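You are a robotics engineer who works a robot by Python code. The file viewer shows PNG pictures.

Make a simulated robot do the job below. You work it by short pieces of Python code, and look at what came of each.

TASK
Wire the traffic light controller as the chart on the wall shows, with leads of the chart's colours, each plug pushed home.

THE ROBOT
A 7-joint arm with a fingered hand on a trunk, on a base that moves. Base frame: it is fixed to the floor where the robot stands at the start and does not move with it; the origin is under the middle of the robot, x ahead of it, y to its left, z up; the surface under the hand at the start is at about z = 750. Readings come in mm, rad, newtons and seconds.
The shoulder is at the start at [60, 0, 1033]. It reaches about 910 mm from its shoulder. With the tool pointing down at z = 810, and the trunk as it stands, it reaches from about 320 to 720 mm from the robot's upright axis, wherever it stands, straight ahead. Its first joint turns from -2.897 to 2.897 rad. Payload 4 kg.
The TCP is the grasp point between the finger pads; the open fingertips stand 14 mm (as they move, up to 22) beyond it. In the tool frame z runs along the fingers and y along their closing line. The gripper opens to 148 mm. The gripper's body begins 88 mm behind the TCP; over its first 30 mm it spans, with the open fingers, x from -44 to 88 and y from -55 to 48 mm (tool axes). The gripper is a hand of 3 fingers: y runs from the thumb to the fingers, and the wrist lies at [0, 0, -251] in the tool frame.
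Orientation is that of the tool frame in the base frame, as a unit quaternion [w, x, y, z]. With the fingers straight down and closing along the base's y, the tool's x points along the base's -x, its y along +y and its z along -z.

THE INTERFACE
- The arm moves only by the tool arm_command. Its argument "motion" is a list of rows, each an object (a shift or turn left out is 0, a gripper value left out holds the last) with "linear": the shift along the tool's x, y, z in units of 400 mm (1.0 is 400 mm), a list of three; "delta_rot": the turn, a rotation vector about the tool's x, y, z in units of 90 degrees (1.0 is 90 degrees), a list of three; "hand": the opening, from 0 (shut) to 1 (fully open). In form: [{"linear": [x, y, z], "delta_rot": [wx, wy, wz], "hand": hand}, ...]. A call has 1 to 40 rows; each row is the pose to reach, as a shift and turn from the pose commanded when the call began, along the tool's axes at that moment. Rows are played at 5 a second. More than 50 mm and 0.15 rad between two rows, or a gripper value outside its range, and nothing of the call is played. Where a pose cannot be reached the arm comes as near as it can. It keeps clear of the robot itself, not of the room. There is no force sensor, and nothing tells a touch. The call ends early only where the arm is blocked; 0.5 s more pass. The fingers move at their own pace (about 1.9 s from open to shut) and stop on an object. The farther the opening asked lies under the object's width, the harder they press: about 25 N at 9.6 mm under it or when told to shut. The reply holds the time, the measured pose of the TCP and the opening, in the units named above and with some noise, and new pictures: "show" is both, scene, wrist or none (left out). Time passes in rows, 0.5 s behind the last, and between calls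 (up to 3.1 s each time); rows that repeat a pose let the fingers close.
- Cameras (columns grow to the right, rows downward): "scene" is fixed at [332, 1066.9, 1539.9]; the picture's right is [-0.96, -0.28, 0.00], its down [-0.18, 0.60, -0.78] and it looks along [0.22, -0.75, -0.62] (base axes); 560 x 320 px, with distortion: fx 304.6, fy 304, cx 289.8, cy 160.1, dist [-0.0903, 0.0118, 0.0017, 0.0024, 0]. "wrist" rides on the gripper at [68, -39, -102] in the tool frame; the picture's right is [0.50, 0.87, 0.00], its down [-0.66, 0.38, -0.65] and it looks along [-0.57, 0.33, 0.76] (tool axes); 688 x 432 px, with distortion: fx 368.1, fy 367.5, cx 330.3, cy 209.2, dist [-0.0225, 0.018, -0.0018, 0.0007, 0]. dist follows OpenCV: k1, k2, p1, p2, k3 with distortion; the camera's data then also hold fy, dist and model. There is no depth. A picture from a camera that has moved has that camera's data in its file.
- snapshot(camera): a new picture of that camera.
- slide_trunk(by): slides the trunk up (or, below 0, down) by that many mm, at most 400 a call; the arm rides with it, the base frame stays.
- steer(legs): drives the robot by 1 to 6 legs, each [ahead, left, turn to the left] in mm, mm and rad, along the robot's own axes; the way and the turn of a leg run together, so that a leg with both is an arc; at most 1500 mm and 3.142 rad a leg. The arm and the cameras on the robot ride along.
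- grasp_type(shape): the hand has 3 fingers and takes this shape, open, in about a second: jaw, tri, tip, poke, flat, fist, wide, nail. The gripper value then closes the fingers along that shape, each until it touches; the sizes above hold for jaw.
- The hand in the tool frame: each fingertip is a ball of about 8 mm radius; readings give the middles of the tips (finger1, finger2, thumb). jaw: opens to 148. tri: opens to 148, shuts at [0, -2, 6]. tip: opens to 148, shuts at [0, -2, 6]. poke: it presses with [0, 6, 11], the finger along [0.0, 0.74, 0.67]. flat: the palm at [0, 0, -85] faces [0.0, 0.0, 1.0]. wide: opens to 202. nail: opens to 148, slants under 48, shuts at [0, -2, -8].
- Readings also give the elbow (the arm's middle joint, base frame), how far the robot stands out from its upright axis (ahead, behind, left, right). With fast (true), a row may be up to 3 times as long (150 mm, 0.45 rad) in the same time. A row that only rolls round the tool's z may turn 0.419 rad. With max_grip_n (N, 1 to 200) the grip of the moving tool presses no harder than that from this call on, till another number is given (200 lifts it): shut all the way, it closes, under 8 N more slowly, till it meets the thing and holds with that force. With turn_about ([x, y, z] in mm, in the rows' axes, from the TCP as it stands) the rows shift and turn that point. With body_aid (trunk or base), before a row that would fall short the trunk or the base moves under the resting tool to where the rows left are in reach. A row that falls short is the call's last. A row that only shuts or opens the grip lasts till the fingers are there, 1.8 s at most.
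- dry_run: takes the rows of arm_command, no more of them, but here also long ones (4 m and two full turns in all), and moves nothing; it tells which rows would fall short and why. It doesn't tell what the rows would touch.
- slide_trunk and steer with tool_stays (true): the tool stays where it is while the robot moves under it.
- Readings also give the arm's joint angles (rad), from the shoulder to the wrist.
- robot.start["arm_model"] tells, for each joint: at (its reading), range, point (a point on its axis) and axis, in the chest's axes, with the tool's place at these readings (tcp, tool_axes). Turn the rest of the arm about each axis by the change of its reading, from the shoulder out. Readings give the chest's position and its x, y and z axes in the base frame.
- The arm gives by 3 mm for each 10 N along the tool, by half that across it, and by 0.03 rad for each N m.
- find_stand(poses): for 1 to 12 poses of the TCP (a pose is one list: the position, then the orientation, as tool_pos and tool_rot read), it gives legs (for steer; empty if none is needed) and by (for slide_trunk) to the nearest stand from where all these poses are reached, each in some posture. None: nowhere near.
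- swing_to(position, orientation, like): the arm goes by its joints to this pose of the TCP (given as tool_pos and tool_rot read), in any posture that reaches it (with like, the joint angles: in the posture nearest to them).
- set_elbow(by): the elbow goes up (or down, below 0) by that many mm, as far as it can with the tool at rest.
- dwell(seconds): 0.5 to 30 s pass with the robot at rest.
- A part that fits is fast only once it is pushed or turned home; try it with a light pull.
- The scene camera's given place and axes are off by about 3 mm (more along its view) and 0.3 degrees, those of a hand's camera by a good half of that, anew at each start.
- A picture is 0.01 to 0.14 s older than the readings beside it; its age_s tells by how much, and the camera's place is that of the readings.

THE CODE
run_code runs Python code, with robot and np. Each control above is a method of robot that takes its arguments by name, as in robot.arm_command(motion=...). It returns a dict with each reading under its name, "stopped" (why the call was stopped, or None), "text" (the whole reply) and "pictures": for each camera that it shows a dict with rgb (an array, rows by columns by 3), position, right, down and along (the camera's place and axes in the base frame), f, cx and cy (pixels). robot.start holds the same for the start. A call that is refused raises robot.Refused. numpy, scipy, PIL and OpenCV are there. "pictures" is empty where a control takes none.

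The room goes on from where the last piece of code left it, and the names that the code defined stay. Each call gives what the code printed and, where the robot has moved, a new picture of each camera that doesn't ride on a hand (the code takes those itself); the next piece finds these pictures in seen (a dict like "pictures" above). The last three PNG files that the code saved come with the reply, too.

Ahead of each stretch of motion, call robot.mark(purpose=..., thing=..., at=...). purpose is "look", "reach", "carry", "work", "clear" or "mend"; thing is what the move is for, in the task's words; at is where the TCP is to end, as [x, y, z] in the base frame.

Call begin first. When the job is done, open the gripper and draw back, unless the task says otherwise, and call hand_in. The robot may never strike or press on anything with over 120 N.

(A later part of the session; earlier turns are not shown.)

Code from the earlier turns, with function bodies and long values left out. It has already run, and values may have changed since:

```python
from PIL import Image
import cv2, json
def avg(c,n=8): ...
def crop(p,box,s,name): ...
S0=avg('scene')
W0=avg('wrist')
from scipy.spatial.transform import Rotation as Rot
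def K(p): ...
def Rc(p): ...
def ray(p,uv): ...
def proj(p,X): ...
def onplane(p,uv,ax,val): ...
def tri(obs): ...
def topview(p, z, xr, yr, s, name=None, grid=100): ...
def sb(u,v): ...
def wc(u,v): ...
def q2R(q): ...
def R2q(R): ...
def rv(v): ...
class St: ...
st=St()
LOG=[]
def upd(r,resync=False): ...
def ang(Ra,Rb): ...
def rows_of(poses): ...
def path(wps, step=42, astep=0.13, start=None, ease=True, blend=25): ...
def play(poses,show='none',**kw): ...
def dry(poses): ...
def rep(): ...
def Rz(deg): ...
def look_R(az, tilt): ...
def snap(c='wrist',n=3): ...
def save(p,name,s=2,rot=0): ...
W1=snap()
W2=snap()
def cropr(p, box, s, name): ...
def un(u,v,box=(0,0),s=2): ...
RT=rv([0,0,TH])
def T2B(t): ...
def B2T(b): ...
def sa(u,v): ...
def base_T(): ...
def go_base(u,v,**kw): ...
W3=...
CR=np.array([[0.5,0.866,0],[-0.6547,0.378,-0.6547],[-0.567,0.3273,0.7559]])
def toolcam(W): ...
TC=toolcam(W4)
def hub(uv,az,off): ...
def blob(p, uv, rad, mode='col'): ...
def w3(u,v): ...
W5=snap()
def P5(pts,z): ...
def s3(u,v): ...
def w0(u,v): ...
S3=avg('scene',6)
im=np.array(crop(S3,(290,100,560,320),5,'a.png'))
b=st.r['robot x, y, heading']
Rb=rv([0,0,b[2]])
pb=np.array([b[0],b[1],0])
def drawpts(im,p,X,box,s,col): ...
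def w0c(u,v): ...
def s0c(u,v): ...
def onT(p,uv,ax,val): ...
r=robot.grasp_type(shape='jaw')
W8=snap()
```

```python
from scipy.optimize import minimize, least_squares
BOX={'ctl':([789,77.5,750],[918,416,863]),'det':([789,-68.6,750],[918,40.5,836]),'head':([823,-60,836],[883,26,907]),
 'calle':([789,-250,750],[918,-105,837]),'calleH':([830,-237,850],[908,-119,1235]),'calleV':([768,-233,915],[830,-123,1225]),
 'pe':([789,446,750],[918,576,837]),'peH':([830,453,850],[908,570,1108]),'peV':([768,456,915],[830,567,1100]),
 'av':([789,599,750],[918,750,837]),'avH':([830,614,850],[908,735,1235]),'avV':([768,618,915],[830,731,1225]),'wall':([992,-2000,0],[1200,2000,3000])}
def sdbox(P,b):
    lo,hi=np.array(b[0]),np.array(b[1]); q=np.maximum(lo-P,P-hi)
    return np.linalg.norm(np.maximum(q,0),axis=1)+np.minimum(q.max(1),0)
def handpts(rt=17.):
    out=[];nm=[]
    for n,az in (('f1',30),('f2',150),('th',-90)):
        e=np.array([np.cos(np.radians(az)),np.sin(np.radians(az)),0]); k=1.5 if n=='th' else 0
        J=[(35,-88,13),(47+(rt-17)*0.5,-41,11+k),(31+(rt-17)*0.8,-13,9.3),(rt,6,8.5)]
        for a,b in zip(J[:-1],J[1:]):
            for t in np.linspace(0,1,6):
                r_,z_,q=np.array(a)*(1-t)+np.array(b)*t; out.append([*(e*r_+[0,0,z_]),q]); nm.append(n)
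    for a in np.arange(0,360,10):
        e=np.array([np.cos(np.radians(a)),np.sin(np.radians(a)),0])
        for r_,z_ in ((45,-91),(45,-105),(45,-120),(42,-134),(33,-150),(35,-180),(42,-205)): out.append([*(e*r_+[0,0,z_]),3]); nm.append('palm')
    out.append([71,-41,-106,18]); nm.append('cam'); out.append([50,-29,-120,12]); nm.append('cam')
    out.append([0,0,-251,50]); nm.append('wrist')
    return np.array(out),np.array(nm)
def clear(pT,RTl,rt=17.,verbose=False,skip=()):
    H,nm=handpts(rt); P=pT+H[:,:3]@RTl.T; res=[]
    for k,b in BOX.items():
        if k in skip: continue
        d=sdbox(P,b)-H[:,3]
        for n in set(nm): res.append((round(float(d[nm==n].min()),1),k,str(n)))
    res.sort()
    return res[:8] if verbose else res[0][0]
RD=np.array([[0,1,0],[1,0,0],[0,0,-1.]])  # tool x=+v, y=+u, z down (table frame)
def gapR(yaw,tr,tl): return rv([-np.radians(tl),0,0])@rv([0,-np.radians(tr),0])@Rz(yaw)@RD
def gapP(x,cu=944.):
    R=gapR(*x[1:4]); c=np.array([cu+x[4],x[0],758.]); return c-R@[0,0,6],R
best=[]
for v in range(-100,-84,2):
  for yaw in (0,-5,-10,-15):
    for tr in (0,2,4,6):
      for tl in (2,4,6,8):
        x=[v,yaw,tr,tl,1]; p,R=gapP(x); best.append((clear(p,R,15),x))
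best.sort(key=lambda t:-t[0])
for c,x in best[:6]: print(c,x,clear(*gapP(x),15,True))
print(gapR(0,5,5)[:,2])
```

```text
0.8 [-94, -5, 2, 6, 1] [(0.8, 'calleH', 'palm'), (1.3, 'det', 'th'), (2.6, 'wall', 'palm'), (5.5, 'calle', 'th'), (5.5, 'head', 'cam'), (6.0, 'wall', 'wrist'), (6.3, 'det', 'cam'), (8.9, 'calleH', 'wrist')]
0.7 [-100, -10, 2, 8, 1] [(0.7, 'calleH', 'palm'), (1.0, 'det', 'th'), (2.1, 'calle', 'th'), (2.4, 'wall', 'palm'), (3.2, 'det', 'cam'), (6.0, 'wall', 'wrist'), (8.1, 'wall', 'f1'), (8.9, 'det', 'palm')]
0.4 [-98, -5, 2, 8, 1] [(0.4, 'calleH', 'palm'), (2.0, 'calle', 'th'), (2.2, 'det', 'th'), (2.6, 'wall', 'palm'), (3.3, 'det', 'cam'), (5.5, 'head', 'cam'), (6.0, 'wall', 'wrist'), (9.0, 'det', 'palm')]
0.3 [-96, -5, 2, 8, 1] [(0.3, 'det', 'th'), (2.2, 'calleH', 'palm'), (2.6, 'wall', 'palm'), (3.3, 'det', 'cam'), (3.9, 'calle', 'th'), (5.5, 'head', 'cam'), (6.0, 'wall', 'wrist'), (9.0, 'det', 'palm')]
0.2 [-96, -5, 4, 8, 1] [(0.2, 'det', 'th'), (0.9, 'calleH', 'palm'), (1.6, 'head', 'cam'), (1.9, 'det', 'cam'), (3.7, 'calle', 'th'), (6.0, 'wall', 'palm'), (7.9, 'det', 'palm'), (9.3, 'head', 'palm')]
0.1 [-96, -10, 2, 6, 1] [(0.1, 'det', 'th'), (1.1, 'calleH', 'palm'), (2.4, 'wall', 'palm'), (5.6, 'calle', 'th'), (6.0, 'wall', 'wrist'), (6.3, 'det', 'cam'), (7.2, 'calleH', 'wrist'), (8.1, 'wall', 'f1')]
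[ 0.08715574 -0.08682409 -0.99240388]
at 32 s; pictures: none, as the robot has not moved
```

```python
H15,nm15=handpts(14.)
def clr(p,R,H=H15):
    P=p+H[:,:3]@R.T
    return min((sdbox(P,b)-H[:,3]).min() for b in BOX.values())
rng=np.random.default_rng(0); out=[]
for v0 in (59,-87,431):
  for y0 in (0,120,240):
    bb=None
    for k in range(6):
        x0=np.array([v0,y0,2,0,0])+rng.normal(size=5)*[8,15,2,8,1]
        f=lambda x:-clr(*gapP(x))+max(0,abs(x[4])-3)*2+max(0,abs(x[3])-18)+max(0,abs(x[2])-15)+max(0,abs(x[0]-v0)-50)
        r=minimize(f,x0,method='Nelder-Mead',options=dict(maxfev=500,initial_simplex=np.vstack([x0,x0+np.diag([6,8,2,4,1.5])])))
        if bb is None or r.fun<bb.fun: bb=r
    print(v0,y0,round(-bb.fun,1),bb.x.round(1),clear(*gapP(bb.x),14,True)[:6])
```

```text
59 0 1.9 [ 43.2 -33.8   3.9  -6.8  -2.8] [(1.9, 'ctl', 'palm'), (1.9, 'ctl', 'th'), (1.9, 'det', 'th'), (2.0, 'head', 'palm'), (2.2, 'wall', 'f1'), (2.5, 'det', 'f2')]
59 120 -1.8 [ 65.7 115.8   0.6 -12.5   2.6] [(-1.8, 'ctl', 'palm'), (-1.8, 'det', 'cam'), (-1.8, 'head', 'cam'), (-1.8, 'wall', 'wrist'), (-1.7, 'det', 'f1'), (-1.4, 'wall', 'palm')]
59 240 -7.8 [ 39.2 196.6  12.1   1.4   3. ] [(-7.8, 'det', 'f1'), (-7.8, 'wall', 'cam'), (-7.2, 'ctl', 'palm'), (-5.0, 'head', 'palm'), (-4.9, 'ctl', 'f2'), (-0.3, 'wall', 'th')]
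-87 0 2.0 [-91.1  -1.9   1.8   5.    1.1] [(2.0, 'calleH', 'palm'), (2.0, 'det', 'th'), (2.0, 'head', 'cam'), (2.0, 'wall', 'palm'), (4.9, 'wall', 'wrist'), (6.8, 'calle', 'th')]
-87 120 3.3 [-71.5 145.5   2.7   2.7  -3. ] [(3.3, 'calleH', 'cam'), (3.3, 'det', 'f1'), (3.3, 'wall', 'th'), (4.5, 'head', 'palm'), (5.0, 'calle', 'f1'), (7.8, 'wall', 'palm')]
-87 240 3.2 [-71.3 145.7   3.    2.3  -2.8] [(3.2, 'calleH', 'cam'), (3.2, 'det', 'f1'), (3.2, 'wall', 'th'), (4.4, 'head', 'palm'), (4.8, 'calle', 'f1'), (8.1, 'wall', 'palm')]
431 0 -7.4 [430.4  -9.1  -0.7   2.9   2.5] [(-7.4, 'ctl', 'palm'), (-7.4, 'peH', 'cam'), (-7.4, 'peH', 'wrist'), (-7.4, 'wall', 'wrist'), (-7.2, 'pe', 'th'), (-3.9, 'wall', 'palm')]
431 120 -6.3 [449.9 143.7  -1.2  -3.7  -1. ] [(-6.3, 'ctl', 'palm'), (-6.3, 'peH', 'palm'), (-6.3, 'wall', 'wrist'), (-5.2, 'peH', 'wrist'), (-1.6, 'pe', 'f1'), (-1.5, 'wall', 'palm')]
431 240 -9.9 [390.5 177.2  -2.2  10.1  -1.8] [(-9.9, 'ctl', 'palm'), (-9.9, 'wall', 'cam'), (-9.9, 'wall', 'th'), (-9.9, 'wall', 'wrist'), (-9.6, 'ctl', 'f1'), (-3.1, 'wall', 'palm')]
at 32 s; pictures: none, as the robot has not moved
```

```python
def TP(pT,RTl): return (T2B(pT),RT@RTl)
xg=[-91.1,-2,2,5,1.0]
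pg,Rg=gapP(xg)
robot.mark(purpose='reach',thing='the red lead behind the controller',at=T2B(pg).tolist())
t0=st.r['time_s']; go_base(280,150,tool_stays=True); rep(); print(base_T(),st.r['time_s']-t0, B2T(st.p))
w1=TP(np.array([900,60,1040.]),gapR(-30,12,3)); w2=TP(np.array([930,-45,930.]),Rg)
pp=path([w1,w2]); print(len(pp),dry(pp)); print([clear(B2T(p),RT.T@R) for p,R,h in pp])
print(dry([TP(pg,Rg)]))
```

```text
t 36.2 pos [945.9, 164.8, 1102.7] err [0. 0. 0.] rerr [0. 0. 0.] w 19.2 tips [[15.6, 8.9, 6.2], [-15.9, 9.3, 5.5], [0.1, -17.2, 6.8]] q [-0.663, 0.363, -0.531, 1.836, 0.101, 0.284, 2.239] base [294.9, 124.6, -0.085]
(array([283.18243509, 149.32808998]), -0.085) 4.700000000000003 [ 928.37148406  244.97395287 1102.7       ]
19 every row is in reach
fingertips at the last pose, as now bent (base frame): [[932.0, -110.0, 923.0], [929.0, -141.0, 925.0], [904.0, -122.0, 923.0]]
[45.1, 45.7, 46.5, 47.5, 46.9, 45.3, 43.6, 42.5, 42.0, 42.2, 43.1, 44.7, 47.1, 47.6, 42.8, 37.3, 29.1, 21.1, 17.2]
every row is in reach
fingertips at the last pose, as now bent (base frame): [[943.0, -157.0, 757.0], [939.0, -188.0, 759.0], [915.0, -169.0, 757.0]]
at 36 s; pictures: scene
```

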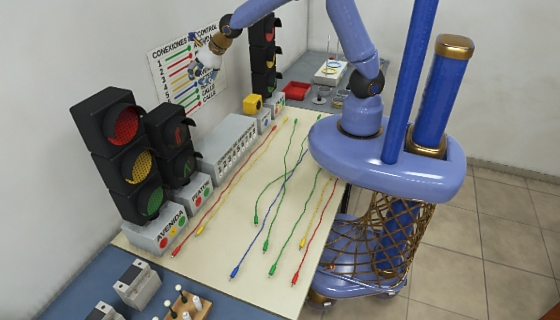

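```python
pp=path([w1,w2+(14/148,)])
pp=[(p,R,14/148) for p,R,h in pp]
play(pp); rep()
W9=snap(); save(W9,'a.png',2,0)
print(np.round(st.mR.T@(W9['position']-st.mp),2))
```

```text
t 40.6 pos [920.7, -124.2, 929.4] err [-2.1  0.1 -0.6] rerr [ 0.002 -0.    -0.003] w 12.8 tips [[13.2, 7.8, 5.5], [-13.1, 7.1, 5.9], [-0.7, -15.3, 7.1]] q [0.335, 0.96, 0.087, 1.091, -0.166, 1.042, -0.171] base [294.9, 124.7, -0.085]
[  66.92  -38.92 -102.93]
at 41 s; pictures: scene, a.png
```

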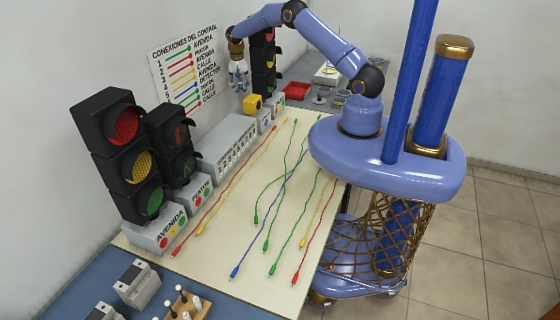

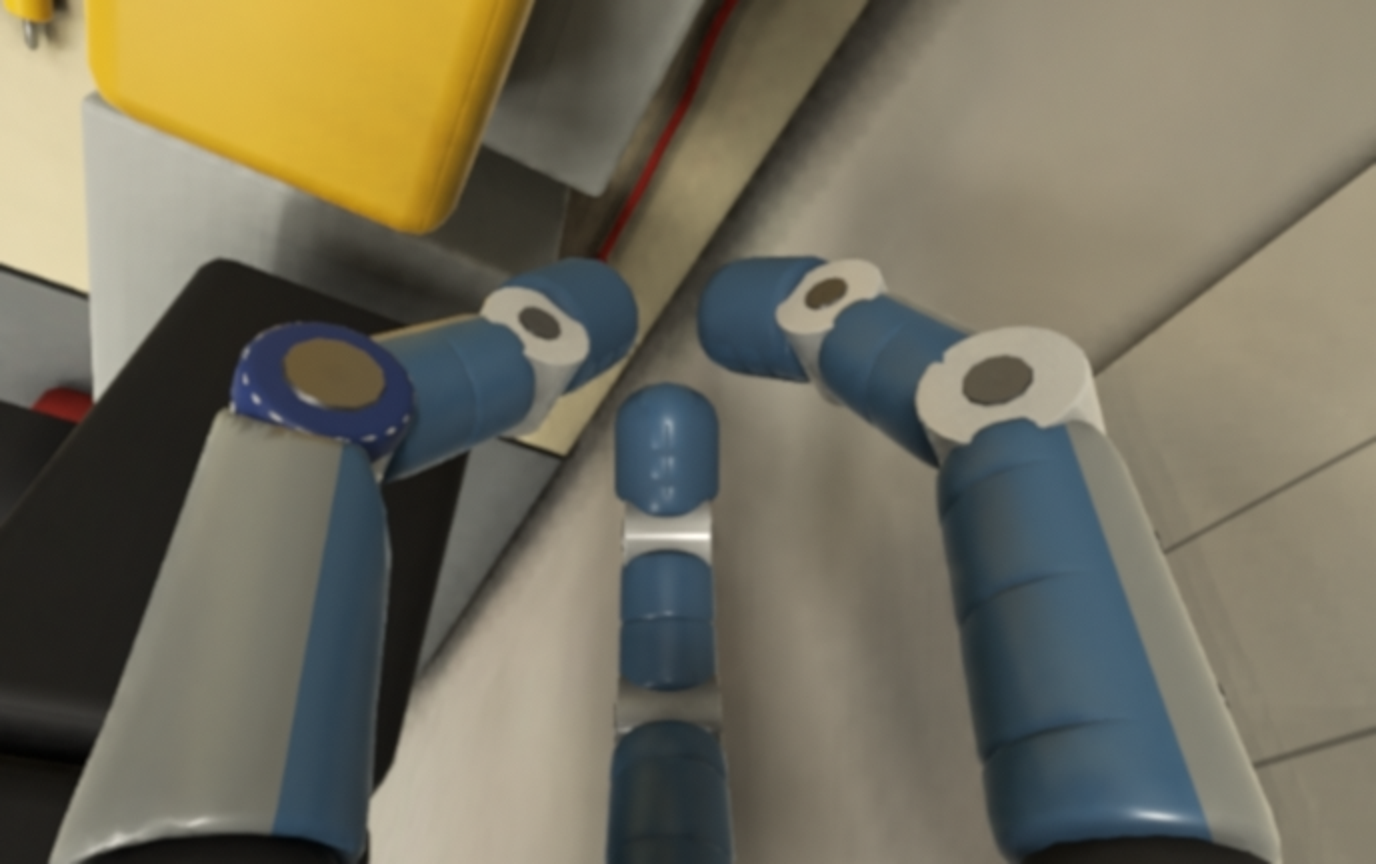

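```python
def overlay(p,name,s=2,extra=[],boxes=None,box=None):
    box=box or (0,0,p['rgb'].shape[1],p['rgb'].shape[0])
    im=np.array(crop(p,box,s,name))
    def line(a,b,col):
        X=np.linspace(T2B(a),T2B(b),30); uv=(proj(p,X)+.5-np.array(box[:2]))*s-.5
        for u0,u1 in zip(uv[:-1],uv[1:]):
            if np.abs(u0).max()<5000 and np.abs(u1).max()<5000: cv2.line(im,tuple((u0*16).astype(int).tolist()),tuple((u1*16).astype(int).tolist()),col,1,cv2.LINE_AA,4)
    for k in (boxes if boxes is not None else [k for k in BOX if k!='wall']):
        lo,hi=BOX[k]
        for ax in range(3):
            o=[i for i in range(3) if i!=ax]
            for i in (0,1):
                for j in (0,1):
                    a=np.zeros(3); a[o[0]]=(lo,hi)[i][o[0]]; a[o[1]]=(lo,hi)[j][o[1]]; b=a.copy(); a[ax]=lo[ax]; b[ax]=hi[ax]; line(a,b,(0,255,255))
    for a,b in extra: line(np.array(a,float),np.array(b,float),(255,0,255))
    Image.fromarray(im).save(name)
overlay(W9,'a.png',2,[([983,100,750],[983,-281,750]),([992,100,750],[992,-281,750]),([944,0,752],[944,-130,752])],['det','calle','calleH','head'])
print(onT(W9,[w3(601,195),w3(84,95),w3(485,146),w3(700,10)],2,836).round(1))
print(onT(W9,[w3(*a) for a in [(731,3),(710,42),(690,95),(660,150),(630,208),(604,255)]],2,752).round(1))
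print(onT(W9,[w3(*a) for a in [(866,0),(700,250),(565,456)]],2,750).round(1))
for n,a,b_ in [('det back R',w3(601,195),w3(1246,417)),('calle front L',w3(84,95),w3(1314,652))]:
    X,e=tri([(W9,a),(W5,b_)]); print(n,np.round(B2T(X),1),e)
```

```text
[[ 920.3  -69.6  836. ]
 [ 791.4 -107.1  836. ]
 [ 886.9  -71.2  836. ]
 [ 920.9  -15.3  836. ]]
[[ 943.6  -29.4  752. ]
 [ 943.7  -43.4  752. ]
 [ 946.6  -62.6  752. ]
 [ 946.8  -86.5  752. ]
 [ 947.6 -114.4  752. ]
 [ 947.7 -140.1  752. ]]
[[ 983.7   -7.6  750. ]
 [ 983.8 -119.2  750. ]
 [ 984.6 -273.3  750. ]]
det back R [918.9 -67.4 838.6] [array([-1. , -1.9]), array([ 0.9, -0.8])]
calle front L [ 789.4 -110.   831.4] [array([ 0.8, -0.5]), array([0.5, 0.3])]
at 41 s; pictures: a.png
```

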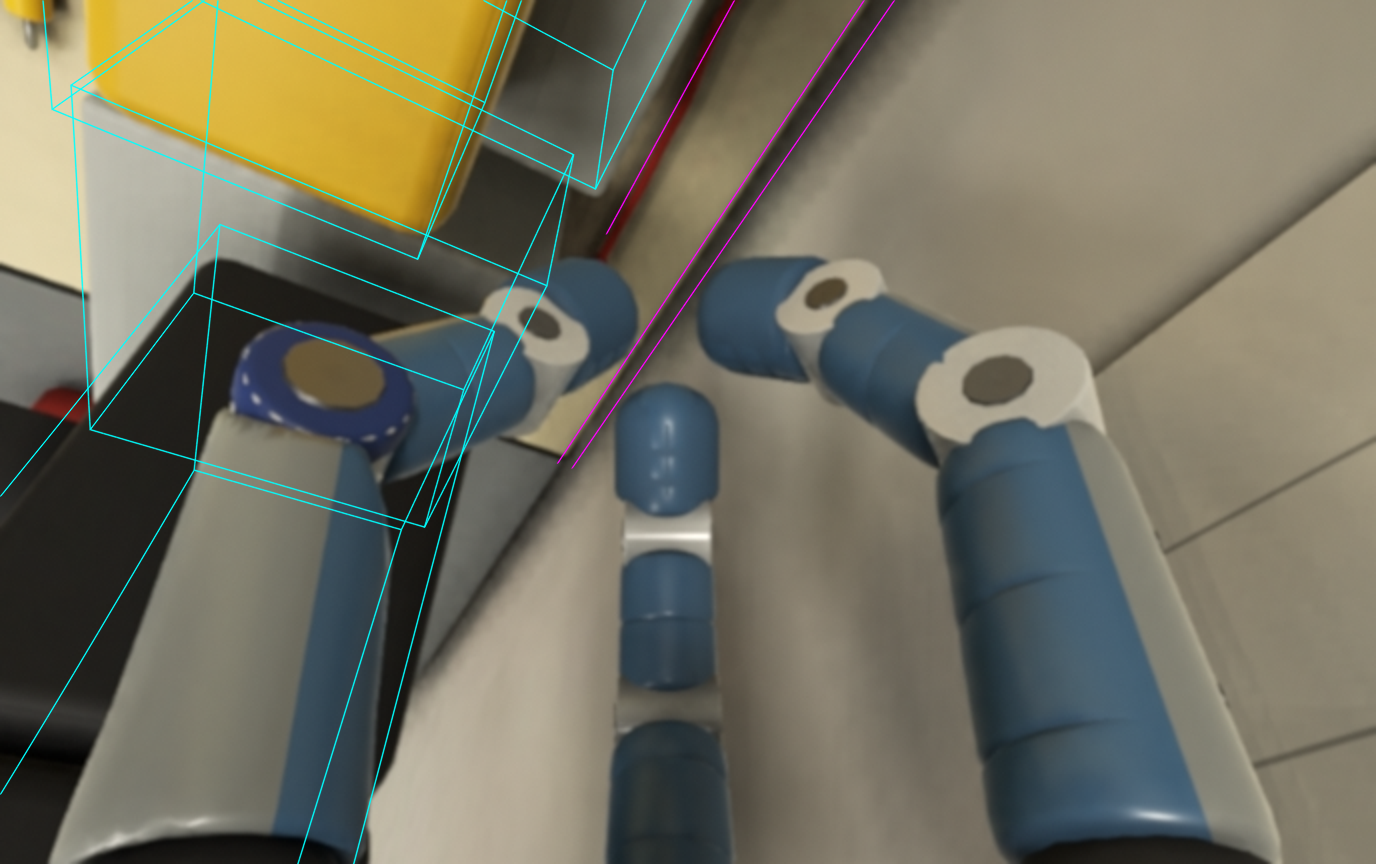

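```python
MOUNT=np.array([67.55,-39,-102.])
def tcp_of(W):
    R=Rc(W).T@CR; return W['position']-R@MOUNT,R
def chk(W):
    p,R=tcp_of(W); print('cam-tcp minus cmd',np.round(B2T(p-st.p),1),'rot',np.round(B2T(Rot.from_matrix(R@st.R.T).as_rotvec()),4),' reading minus cmd',np.round(B2T(st.mp-st.p),1))
chk(W9)
BOX['det']=([790,-70,750],[920,40.5,836]); BOX['calle']=([790,-250,750],[920,-107,837]); BOX['calleH']=([832,-239,855],[910,-122,1235]); BOX['head']=([823,-58,836],[885,26,907]); BOX['wall']=([993,-2000,0],[1200,2000,3000])
H15,_=handpts(15.)
f=lambda x:-clr(*gapP(x,946.8),H15)+max(0,abs(x[4]-0.5)-1)*2+max(0,abs(x[3])-6)
x0=np.array([-93,-2,2.5,4,1.]); r=minimize(f,x0,method='Nelder-Mead',options=dict(maxfev=600,initial_simplex=np.vstack([x0,x0+np.diag([3,4,1,2,-1])])))
xg=r.x; pg,Rg=gapP(xg,946.8); print(xg.round(1),pg.round(1),clear(pg,Rg,15,True))
pp=path([TP(pg+[-3,3,130],Rg),TP(pg+[0,0,95],Rg)],step=25); print([clear(B2T(p),RT.T@R,15) for p,R,h in pp])
print([clear(pg+[0,0,z],Rg,15) for z in range(90,-1,-10)])
```

```text
cam-tcp minus cmd [-2.3 -0.4  0. ] rot [ 0.0048  0.0033 -0.0021]  reading minus cmd [-2.1 -0.1 -0.6]
[-94.8  -2.8   2.4   6.    0.4] [946.9 -94.2 764. ] [(2.0, 'calleH', 'palm'), (2.0, 'det', 'th'), (2.0, 'head', 'cam'), (2.0, 'wall', 'palm'), (5.8, 'calle', 'th'), (6.1, 'det', 'cam'), (6.7, 'wall', 'wrist'), (10.1, 'calleH', 'wrist')]
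[16.0, 11.4, 7.5, 4.1, 2.3, 2.0]
[2.0, 2.0, 2.0, 2.0, 2.0, 2.0, 2.0, 2.0, 2.0, 2.0]
at 41 s; pictures: none, as the robot has not moved
```

```python
PAIRS=[(W0,robot.start),(W1,LOG[0]),(W2,LOG[1])]
def lastlog(t): return [l for l in LOG if abs(l['time_s']-t)<0.06][-1]
PAIRS+=[(W3,lastlog(13.7)),(W9,st.r)]
def fitmount():
    global MOUNT,CR
    MOUNT=np.mean([q2R(l['tool_rot']).T@(W['position']-l['tool_pos']) for W,l in PAIRS],0)
    u,s,vt=np.linalg.svd(np.mean([Rc(W)@q2R(l['tool_rot']) for W,l in PAIRS],0)); CR=u@vt
fitmount(); print(MOUNT,CR.round(4))
def sync(W=None,a=0.7,rot=0.0):
    m=st.mp if W is None else (st.mp+tcp_of(W)[0])/2
    st.p=st.p+a*(m-st.p)
    if rot:
        Rm=st.mR if W is None else tcp_of(W)[1]
        st.R=rv(rot*Rot.from_matrix(Rm@st.R.T).as_rotvec())@st.R
sync(W9,1.0,0.7)
play(path([TP(pg+[-3,3,130],Rg),TP(pg+[-1,0,92],Rg)],step=22)); rep()
W10=snap(); chk(W10); PAIRS.append((W10,st.r))
overlay(W10,'a.png',2,[([984,100,750],[984,-281,750]),([993,100,750],[993,-281,750]),([946.8,0,752],[946.8,-130,752])],['det','calle','calleH','head'])
S2=avg('scene',4); crop(S2,(200,20,300,130),9,'b.png')
```

```text
[  67.03638732  -39.35912558 -101.90418376] [[ 0.5001  0.866   0.0014]
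 [-0.655   0.3793 -0.6535]
 [-0.5665  0.3258  0.7569]]
t 42.3 pos [933.8, -174.4, 855.6] err [-0.6  0.2 -0.4] rerr [-0.005 -0.002  0.002] w 12.8 tips [[13.2, 7.8, 5.5], [-13.1, 7.1, 5.9], [-0.7, -15.3, 7.1]] q [0.377, 1.19, 0.066, 0.869, -0.176, 1.011, -0.222] base [294.9, 124.7, -0.085]
cam-tcp minus cmd [-0.8  0.5 -1.2] rot [-0.0042 -0.0017  0.0021]  reading minus cmd [-0.6  0.2 -0.4]
at 42 s; pictures: scene, a.png, b.png
```

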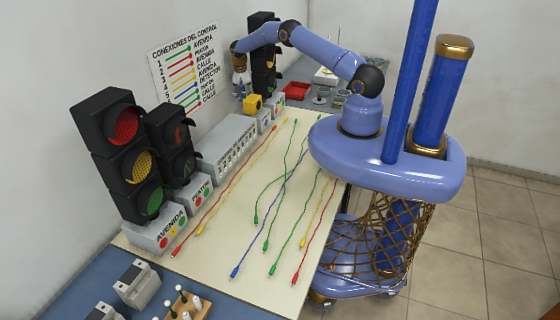

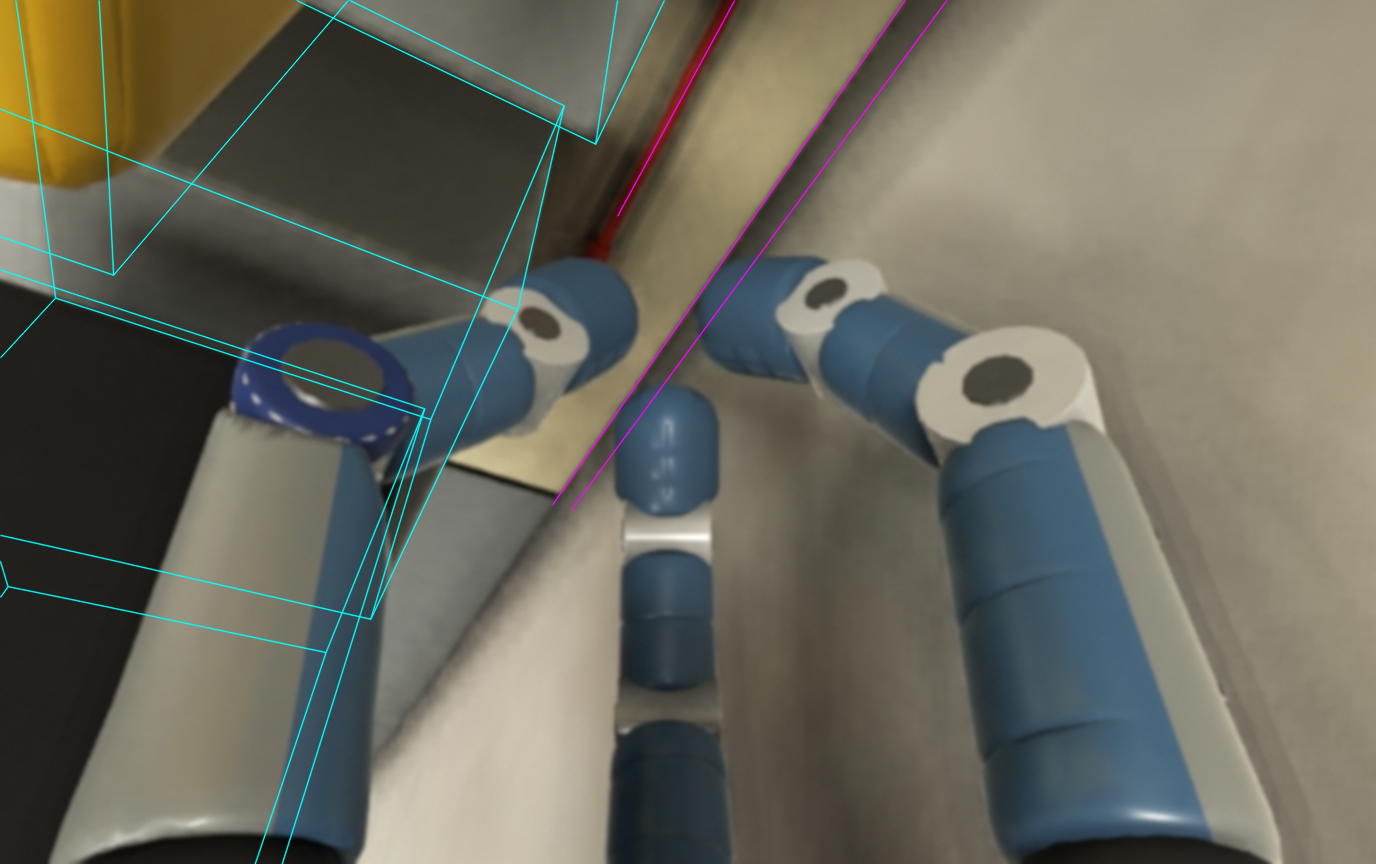

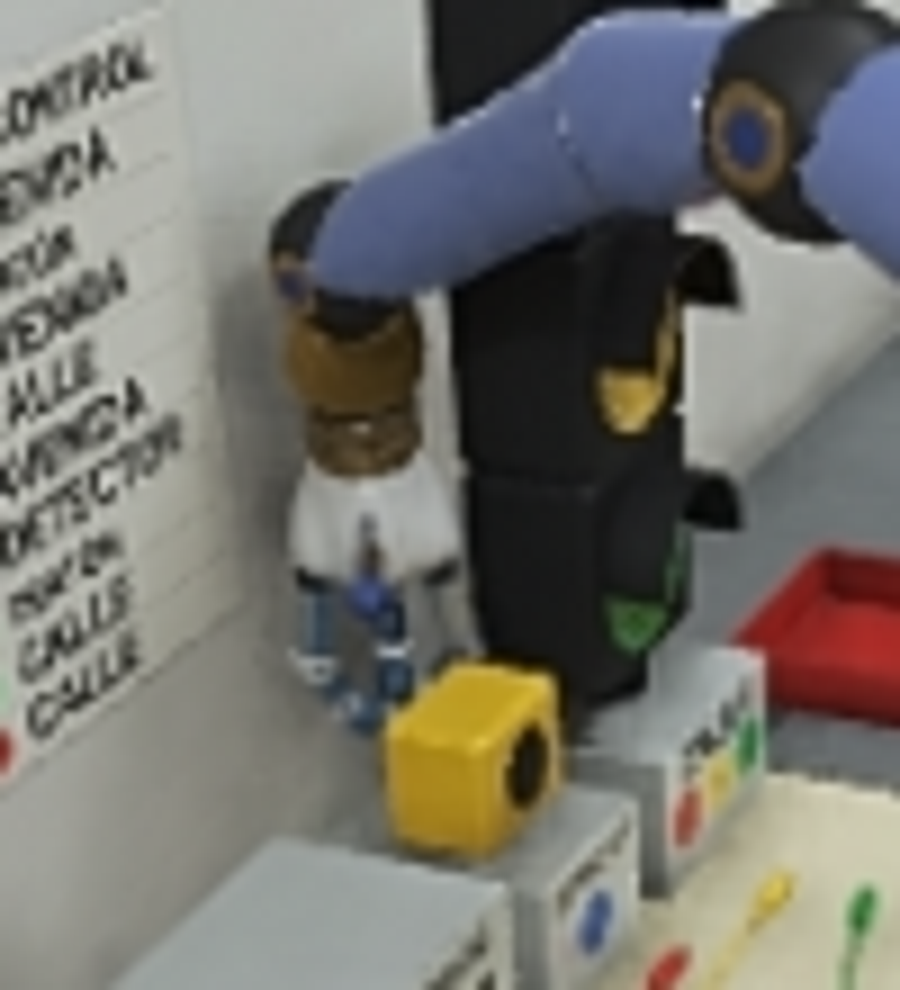

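```python
sync(W10,0.5,0.3)
play(path([TP(pg+[0,0,16],Rg)],step=15)); rep()
W11=snap(); chk(W11); PAIRS.append((W11,st.r))
overlay(W11,'a.png',2,[([984,100,750],[984,-281,750]),([946.8,0,752],[946.8,-130,752])],['det','calle'])
tp=B2T(st.mp+np.array(st.r['fingertips'])@st.mR.T); print(tp.round(1))
```

```text
t 44.0 pos [936.9, -173.6, 778.4] err [ 1.5  1.1 -1.6] rerr [-0.005 -0.002  0.001] w 12.8 tips [[13.2, 7.8, 5.5], [-13.1, 7.1, 5.9], [-0.7, -15.3, 7.1]] q [0.37, 1.358, 0.058, 0.771, -0.176, 0.941, -0.216] base [294.9, 124.7, -0.085]
cam-tcp minus cmd [ 0.8  1.  -1.4] rot [-0.0038 -0.0034  0.0019]  reading minus cmd [ 1.4  1.2 -1.6]
[[ 957.   -80.8  771.9]
 [ 955.  -106.9  774.3]
 [ 933.3  -93.8  770.7]]
at 44 s; pictures: scene, a.png
```

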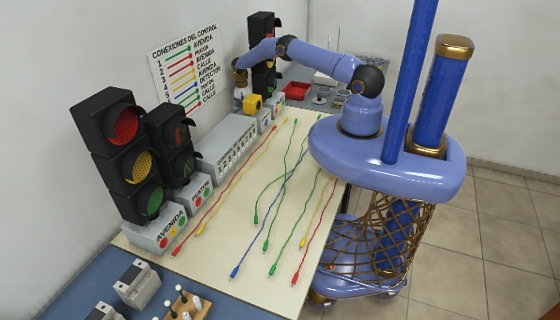

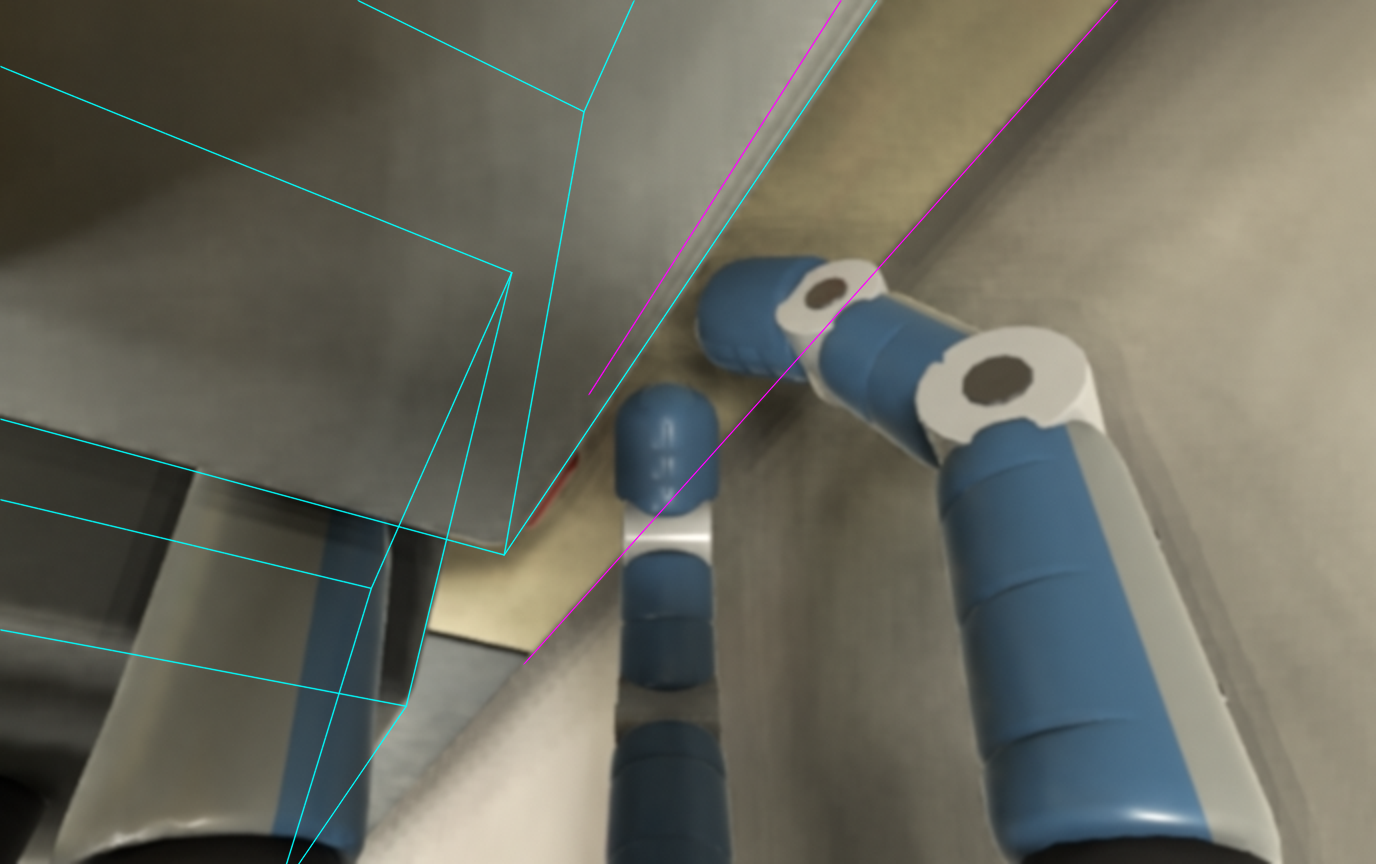

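```python
def tipsT(): return B2T(st.mp+np.array(st.r['fingertips'])@st.mR.T).round(1)
p1=st.p+T2B([-0.3,-0.5,-14.5])
play(path([(p1,st.R)],step=7)); rep(); print(tipsT())
play([(st.p,st.R,0.0)]); rep(); print(tipsT())
W12=snap(); save(W12,'a.png')
```

```text
t 45.1 pos [935.3, -174.9, 766.5] err [0.2 0.3 1. ] rerr [-0.005 -0.002  0.001] w 12.8 tips [[12.7, 8.8, 5.6], [-13.1, 7.1, 5.9], [-0.7, -15.3, 7.1]] q [0.37, 1.393, 0.058, 0.742, -0.176, 0.934, -0.218] base [294.9, 124.7, -0.085]
[[ 956.5  -82.8  760. ]
 [ 953.5 -108.4  762.4]
 [ 931.8  -95.2  758.8]]
t 45.8 pos [935.0, -174.7, 766.6] err [-0.1  0.5  1.1] rerr [-0.005 -0.002  0.001] w 0.2 tips [[7.3, 2.9, 6.9], [-8.5, 5.2, 6.8], [-0.4, -6.6, 7.5]] q [0.37, 1.391, 0.058, 0.744, -0.176, 0.934, -0.218] base [294.9, 124.7, -0.085]
[[ 950.1  -87.8  759.1]
 [ 951.6 -103.6  761. ]
 [ 940.2  -95.1  758.9]]
at 47 s; pictures: scene, a.png
```

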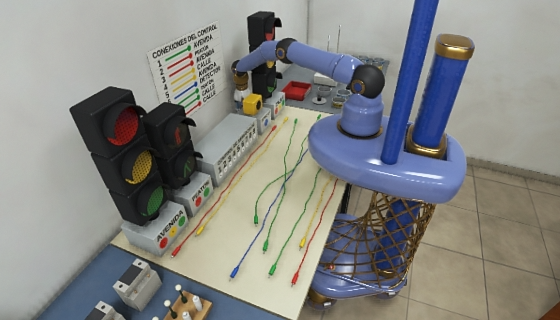

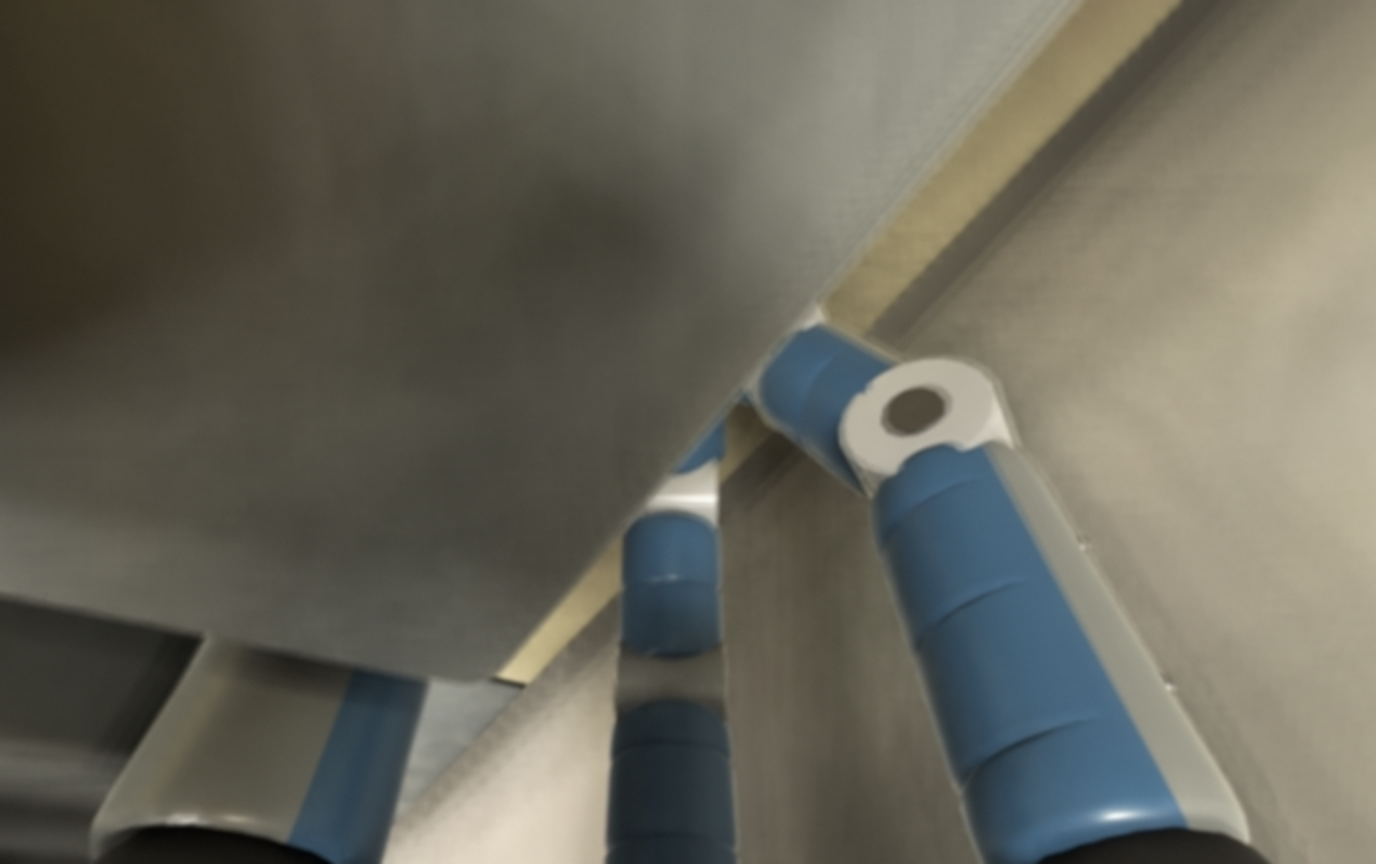

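```python
robot.mark(purpose='carry',thing='the red lead behind the controller',at=(st.p+[0,0,45]).tolist())
play(path([(st.p+[0,0,45],st.R)],step=10)); rep(); print(tipsT())
W13=snap(); save(W13,'a.png'); chk(W13)
```

```text
t 48.5 pos [936.4, -174.8, 810.9] err [1.3 0.4 0.4] rerr [-0.005 -0.002  0.001] w 0.2 tips [[4.3, 3.2, 5.5], [-4.4, 3.4, 6.1], [0.2, -3.0, 6.6]] q [0.374, 1.295, 0.059, 0.799, -0.173, 0.974, -0.222] base [294.9, 124.7, -0.085]
[[951.6 -90.7 805.1]
 [951.4 -99.4 805.5]
 [945.2 -94.6 804.2]]
cam-tcp minus cmd [ 2.5  0.1 -0.7] rot [-0.0041 -0.0041  0.0014]  reading minus cmd [1.3 0.5 0.4]
at 50 s; pictures: scene, a.png
```

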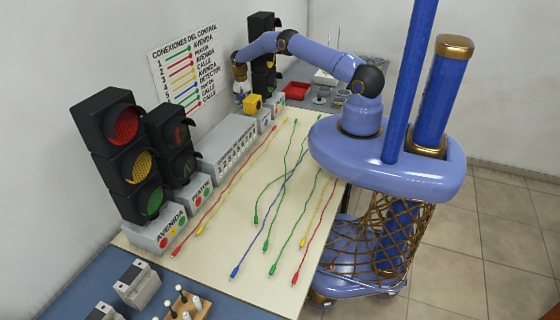

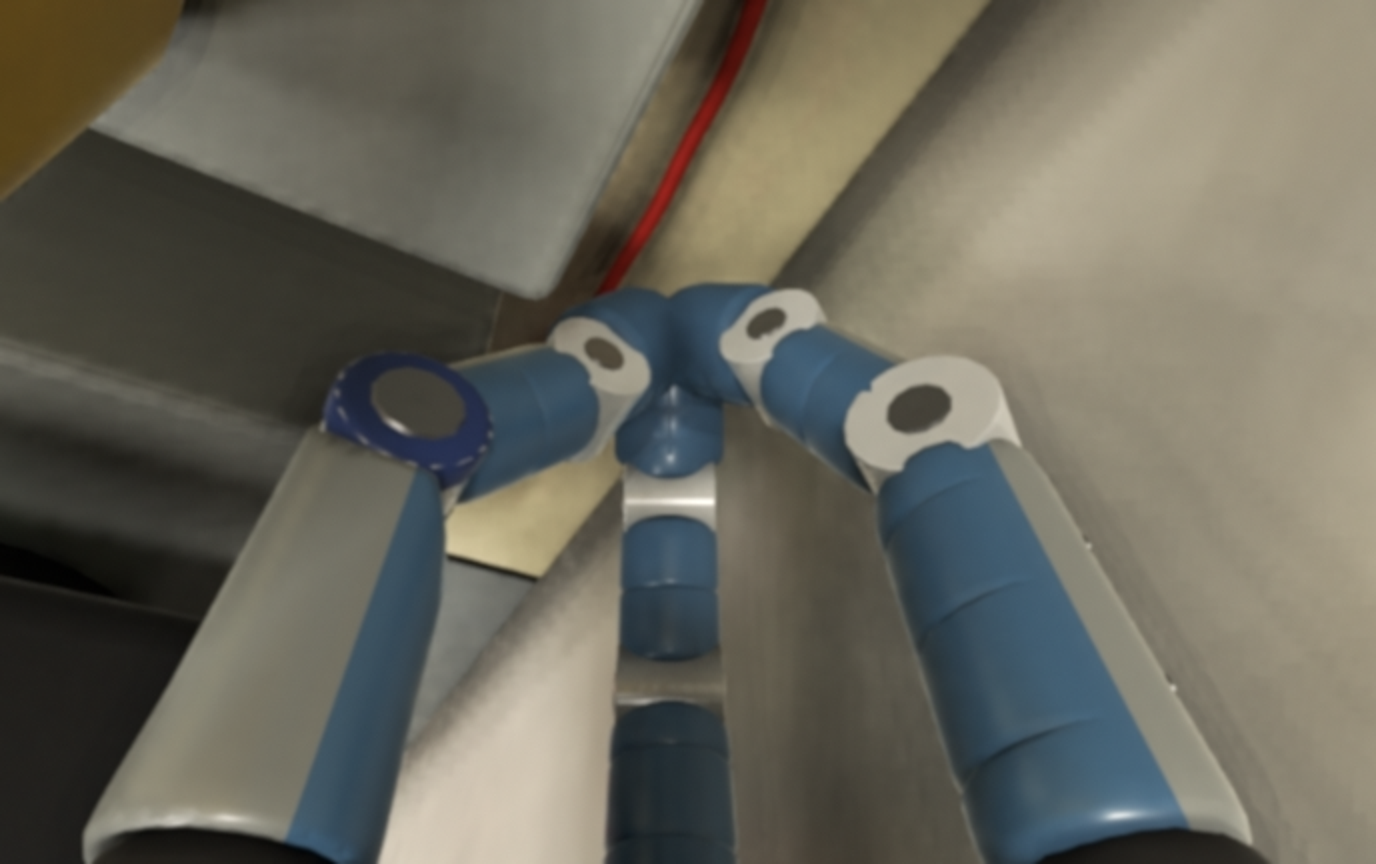

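```python
PAIRS.append((W13,st.r))
save(W10,'a.png'); 
X,e=tri([(W9,w3(565,456)),(W10,w3(559,495)),(W11,w3(531,653)),(W13,w3(537,577)),(W12,w3(525,685))]); print('corner',B2T(X).round(1),e)
X,e=tri([(W9,w3(601,195)),(W10,w3(594,143)),(W11,w3(503,548)),(W13,w3(543,298)),(W12,w3(497,682))]); print('det corner',B2T(X).round(1),e)
def mask_col(a,c):
    R,G,B=a[...,0],a[...,1],a[...,2]
    if c=='red': return (R-np.maximum(G,B))/(R+G+B+20)
    if c=='green': return (G-np.maximum(R,B))/(R+G+B+20)
    if c=='blue': return (B-np.maximum(R,G))/(R+G+B+20)
    if c=='yellow': return (np.minimum(R,G)-B)/(R+G+B+20)
for W,n,rows in ((W13,'13',range(2,145,12)),(W10,'10',range(2,110,12)),(W9,'9',range(2,125,12))):
    m=mask_col(W['rgb'],'red'); pts=[]; ws=[]
    for r_ in rows:
        w=np.clip(m[r_,280:400]-0.1,0,None); pts.append((280+(w*np.arange(120)).sum()/w.sum(),r_)); ws.append((m[r_,280:400]>m[r_,280:400].max()/2).sum())
    print(n,onT(W,pts,2,752)[:,:2].round(1).tolist(),ws)
crop(W13,(260,0,400,170),7,'b.png')
```

```text
corner [ 984.2 -274.2  748.9] [array([-0.5, -0.4]), array([-0.2, -0.2]), array([-0.1,  0.6]), array([0.8, 1.2]), array([ 0.3, -1.2])]
det corner [920.2 -69.1 836.2] [array([ 0.2, -0.7]), array([ 2.2, -1.5]), array([2.8, 2. ]), array([-0.4,  5.1]), array([-7.7, -4.7])]
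13 [[944.8, -51.5], [945.6, -55.8], [946.3, -60.4], [946.8, -65.4], [947.1, -70.7], [947.3, -76.3], [947.4, -82.3], [947.8, -88.4], [948.2, -94.9], [948.3, -101.9], [948.0, -109.5], [947.6, -117.6]] [np.int64(10), np.int64(10), np.int64(10), np.int64(9), np.int64(10), np.int64(10), np.int64(9), np.int64(9), np.int64(9), np.int64(10), np.int64(10), np.int64(9)]
10 [[945.9, -64.4], [946.1, -70.5], [946.1, -77.0], [946.1, -83.8], [946.4, -90.7], [946.7, -98.0], [946.8, -105.8], [946.6, -114.2], [946.6, -122.9]] [np.int64(8), np.int64(8), np.int64(9), np.int64(8), np.int64(8), np.int64(8), np.int64(8), np.int64(8), np.int64(7)]
9 [[943.0, -30.2], [942.9, -38.9], [943.8, -47.3], [945.0, -56.0], [946.0, -65.2], [946.3, -75.4], [946.3, -86.1], [946.8, -97.1], [947.0, -108.9], [946.9, -121.4], [947.1, -134.4]] [np.int64(7), np.int64(6), np.int64(5), np.int64(6), np.int64(6), np.int64(5), np.int64(6), np.int64(6), np.int64(6), np.int64(5), np.int64(5)]
at 50 s; pictures: a.png, b.png
```

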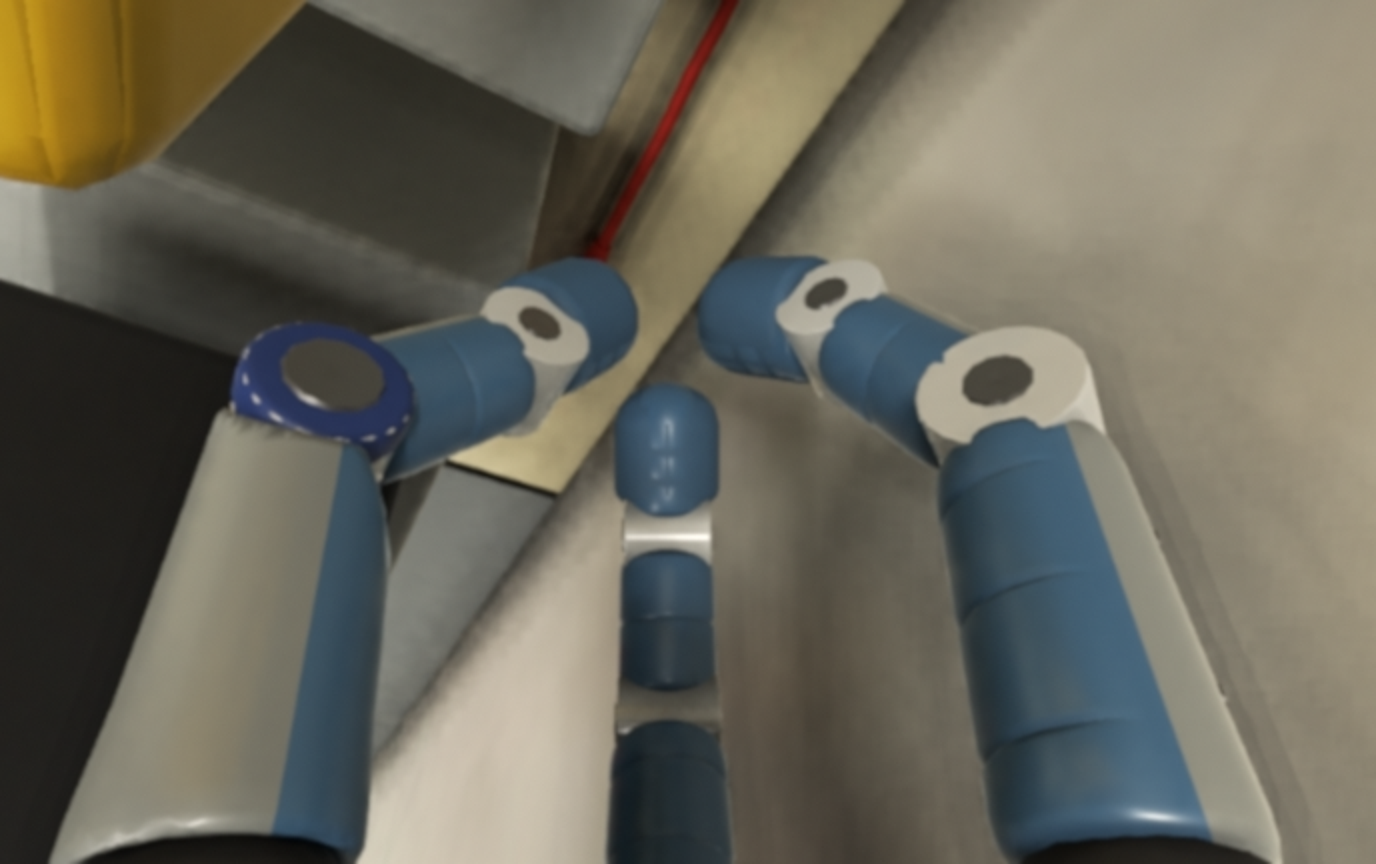

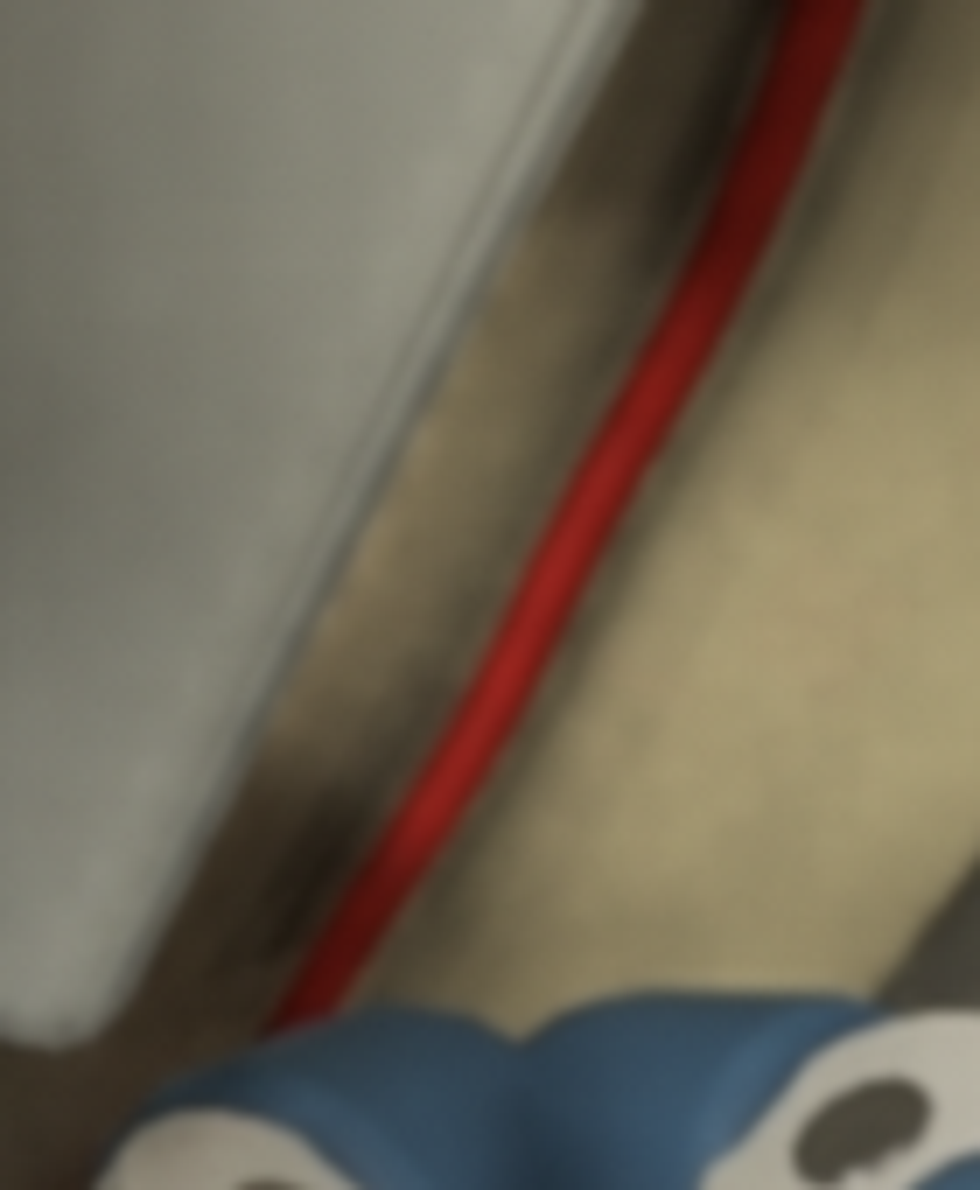

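```python
robot.mark(purpose='mend',thing='the red lead behind the controller (missed pinch)',at=(p1+[0,0,-5]).tolist())
p2=p1+T2B([0.5,0,-4.5])
pp=path([(p2+[0,0,8],st.R),(p2,st.R)],step=10)
pp=[(p,R,15/148) for p,R,h in pp]
play(pp+[pp[-1]]); rep(); print(tipsT())
```

```text
t 52.2 pos [936.1, -175.2, 765.3] err [0.5 0.  4.3] rerr [-0.005 -0.002  0.002] w 16.5 tips [[12.9, 8.2, 4.3], [-13.9, 7.8, 6.4], [0.2, -15.5, 5.6]] q [0.368, 1.405, 0.054, 0.719, -0.173, 0.944, -0.222] base [294.8, 124.7, -0.085]
[[ 956.6  -82.6  760.1]
 [ 955.1 -109.5  760.8]
 [ 932.4  -94.4  759. ]]
at 52 s; pictures: scene
```

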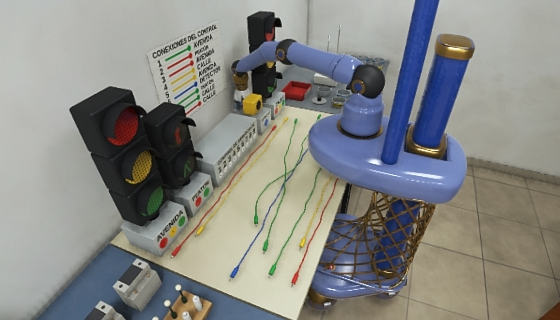

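```python
play([(st.p,st.R,0.0)]*4); rep(); print(tipsT())
```

```text
t 53.5 pos [936.8, -175.4, 767.1] err [ 1.2 -0.2  6.1] rerr [-0.005 -0.002  0.002] w 0.0 tips [[6.1, 2.8, 7.2], [-4.7, 3.0, 8.9], [0.2, -6.2, 8.3]] q [0.368, 1.4, 0.056, 0.723, -0.171, 0.944, -0.222] base [294.9, 124.7, -0.085]
[[ 951.8  -89.6  759.4]
 [ 951.5 -100.5  758.9]
 [ 942.5  -95.2  758.5]]
at 54 s; pictures: scene
```

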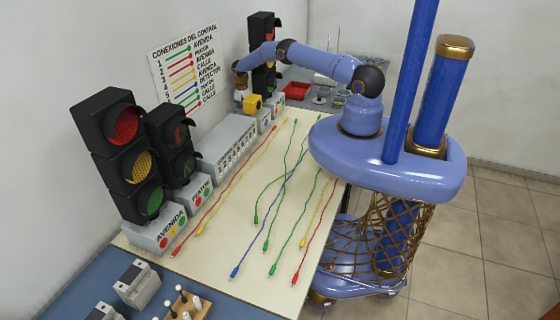

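```python
play(path([(st.p+[0,0,12],st.R)],step=4,ease=False)+path([(st.p+[0,0,45],st.R)],step=10,start=(st.p+[0,0,12],st.R))); rep(); print(tipsT())
W14=snap(); save(W14,'a.png'); chk(W14)
```

```text
t 55.6 pos [937.4, -175.6, 806.5] err [ 1.8 -0.4  0.5] rerr [-0.004 -0.003  0.001] w 0.0 tips [[3.6, 3.2, 5.9], [-5.3, 2.8, 5.9], [-0.3, -4.0, 6.6]] q [0.37, 1.304, 0.056, 0.792, -0.169, 0.97, -0.223] base [294.9, 124.7, -0.085]
[[ 952.6  -92.1  800.4]
 [ 951.8 -100.9  801.3]
 [ 945.3  -95.7  799.8]]
cam-tcp minus cmd [2.7 0.2 0.3] rot [-0.0033 -0.0037  0.0016]  reading minus cmd [ 1.9 -0.2  0.5]
at 57 s; pictures: scene, a.png
```

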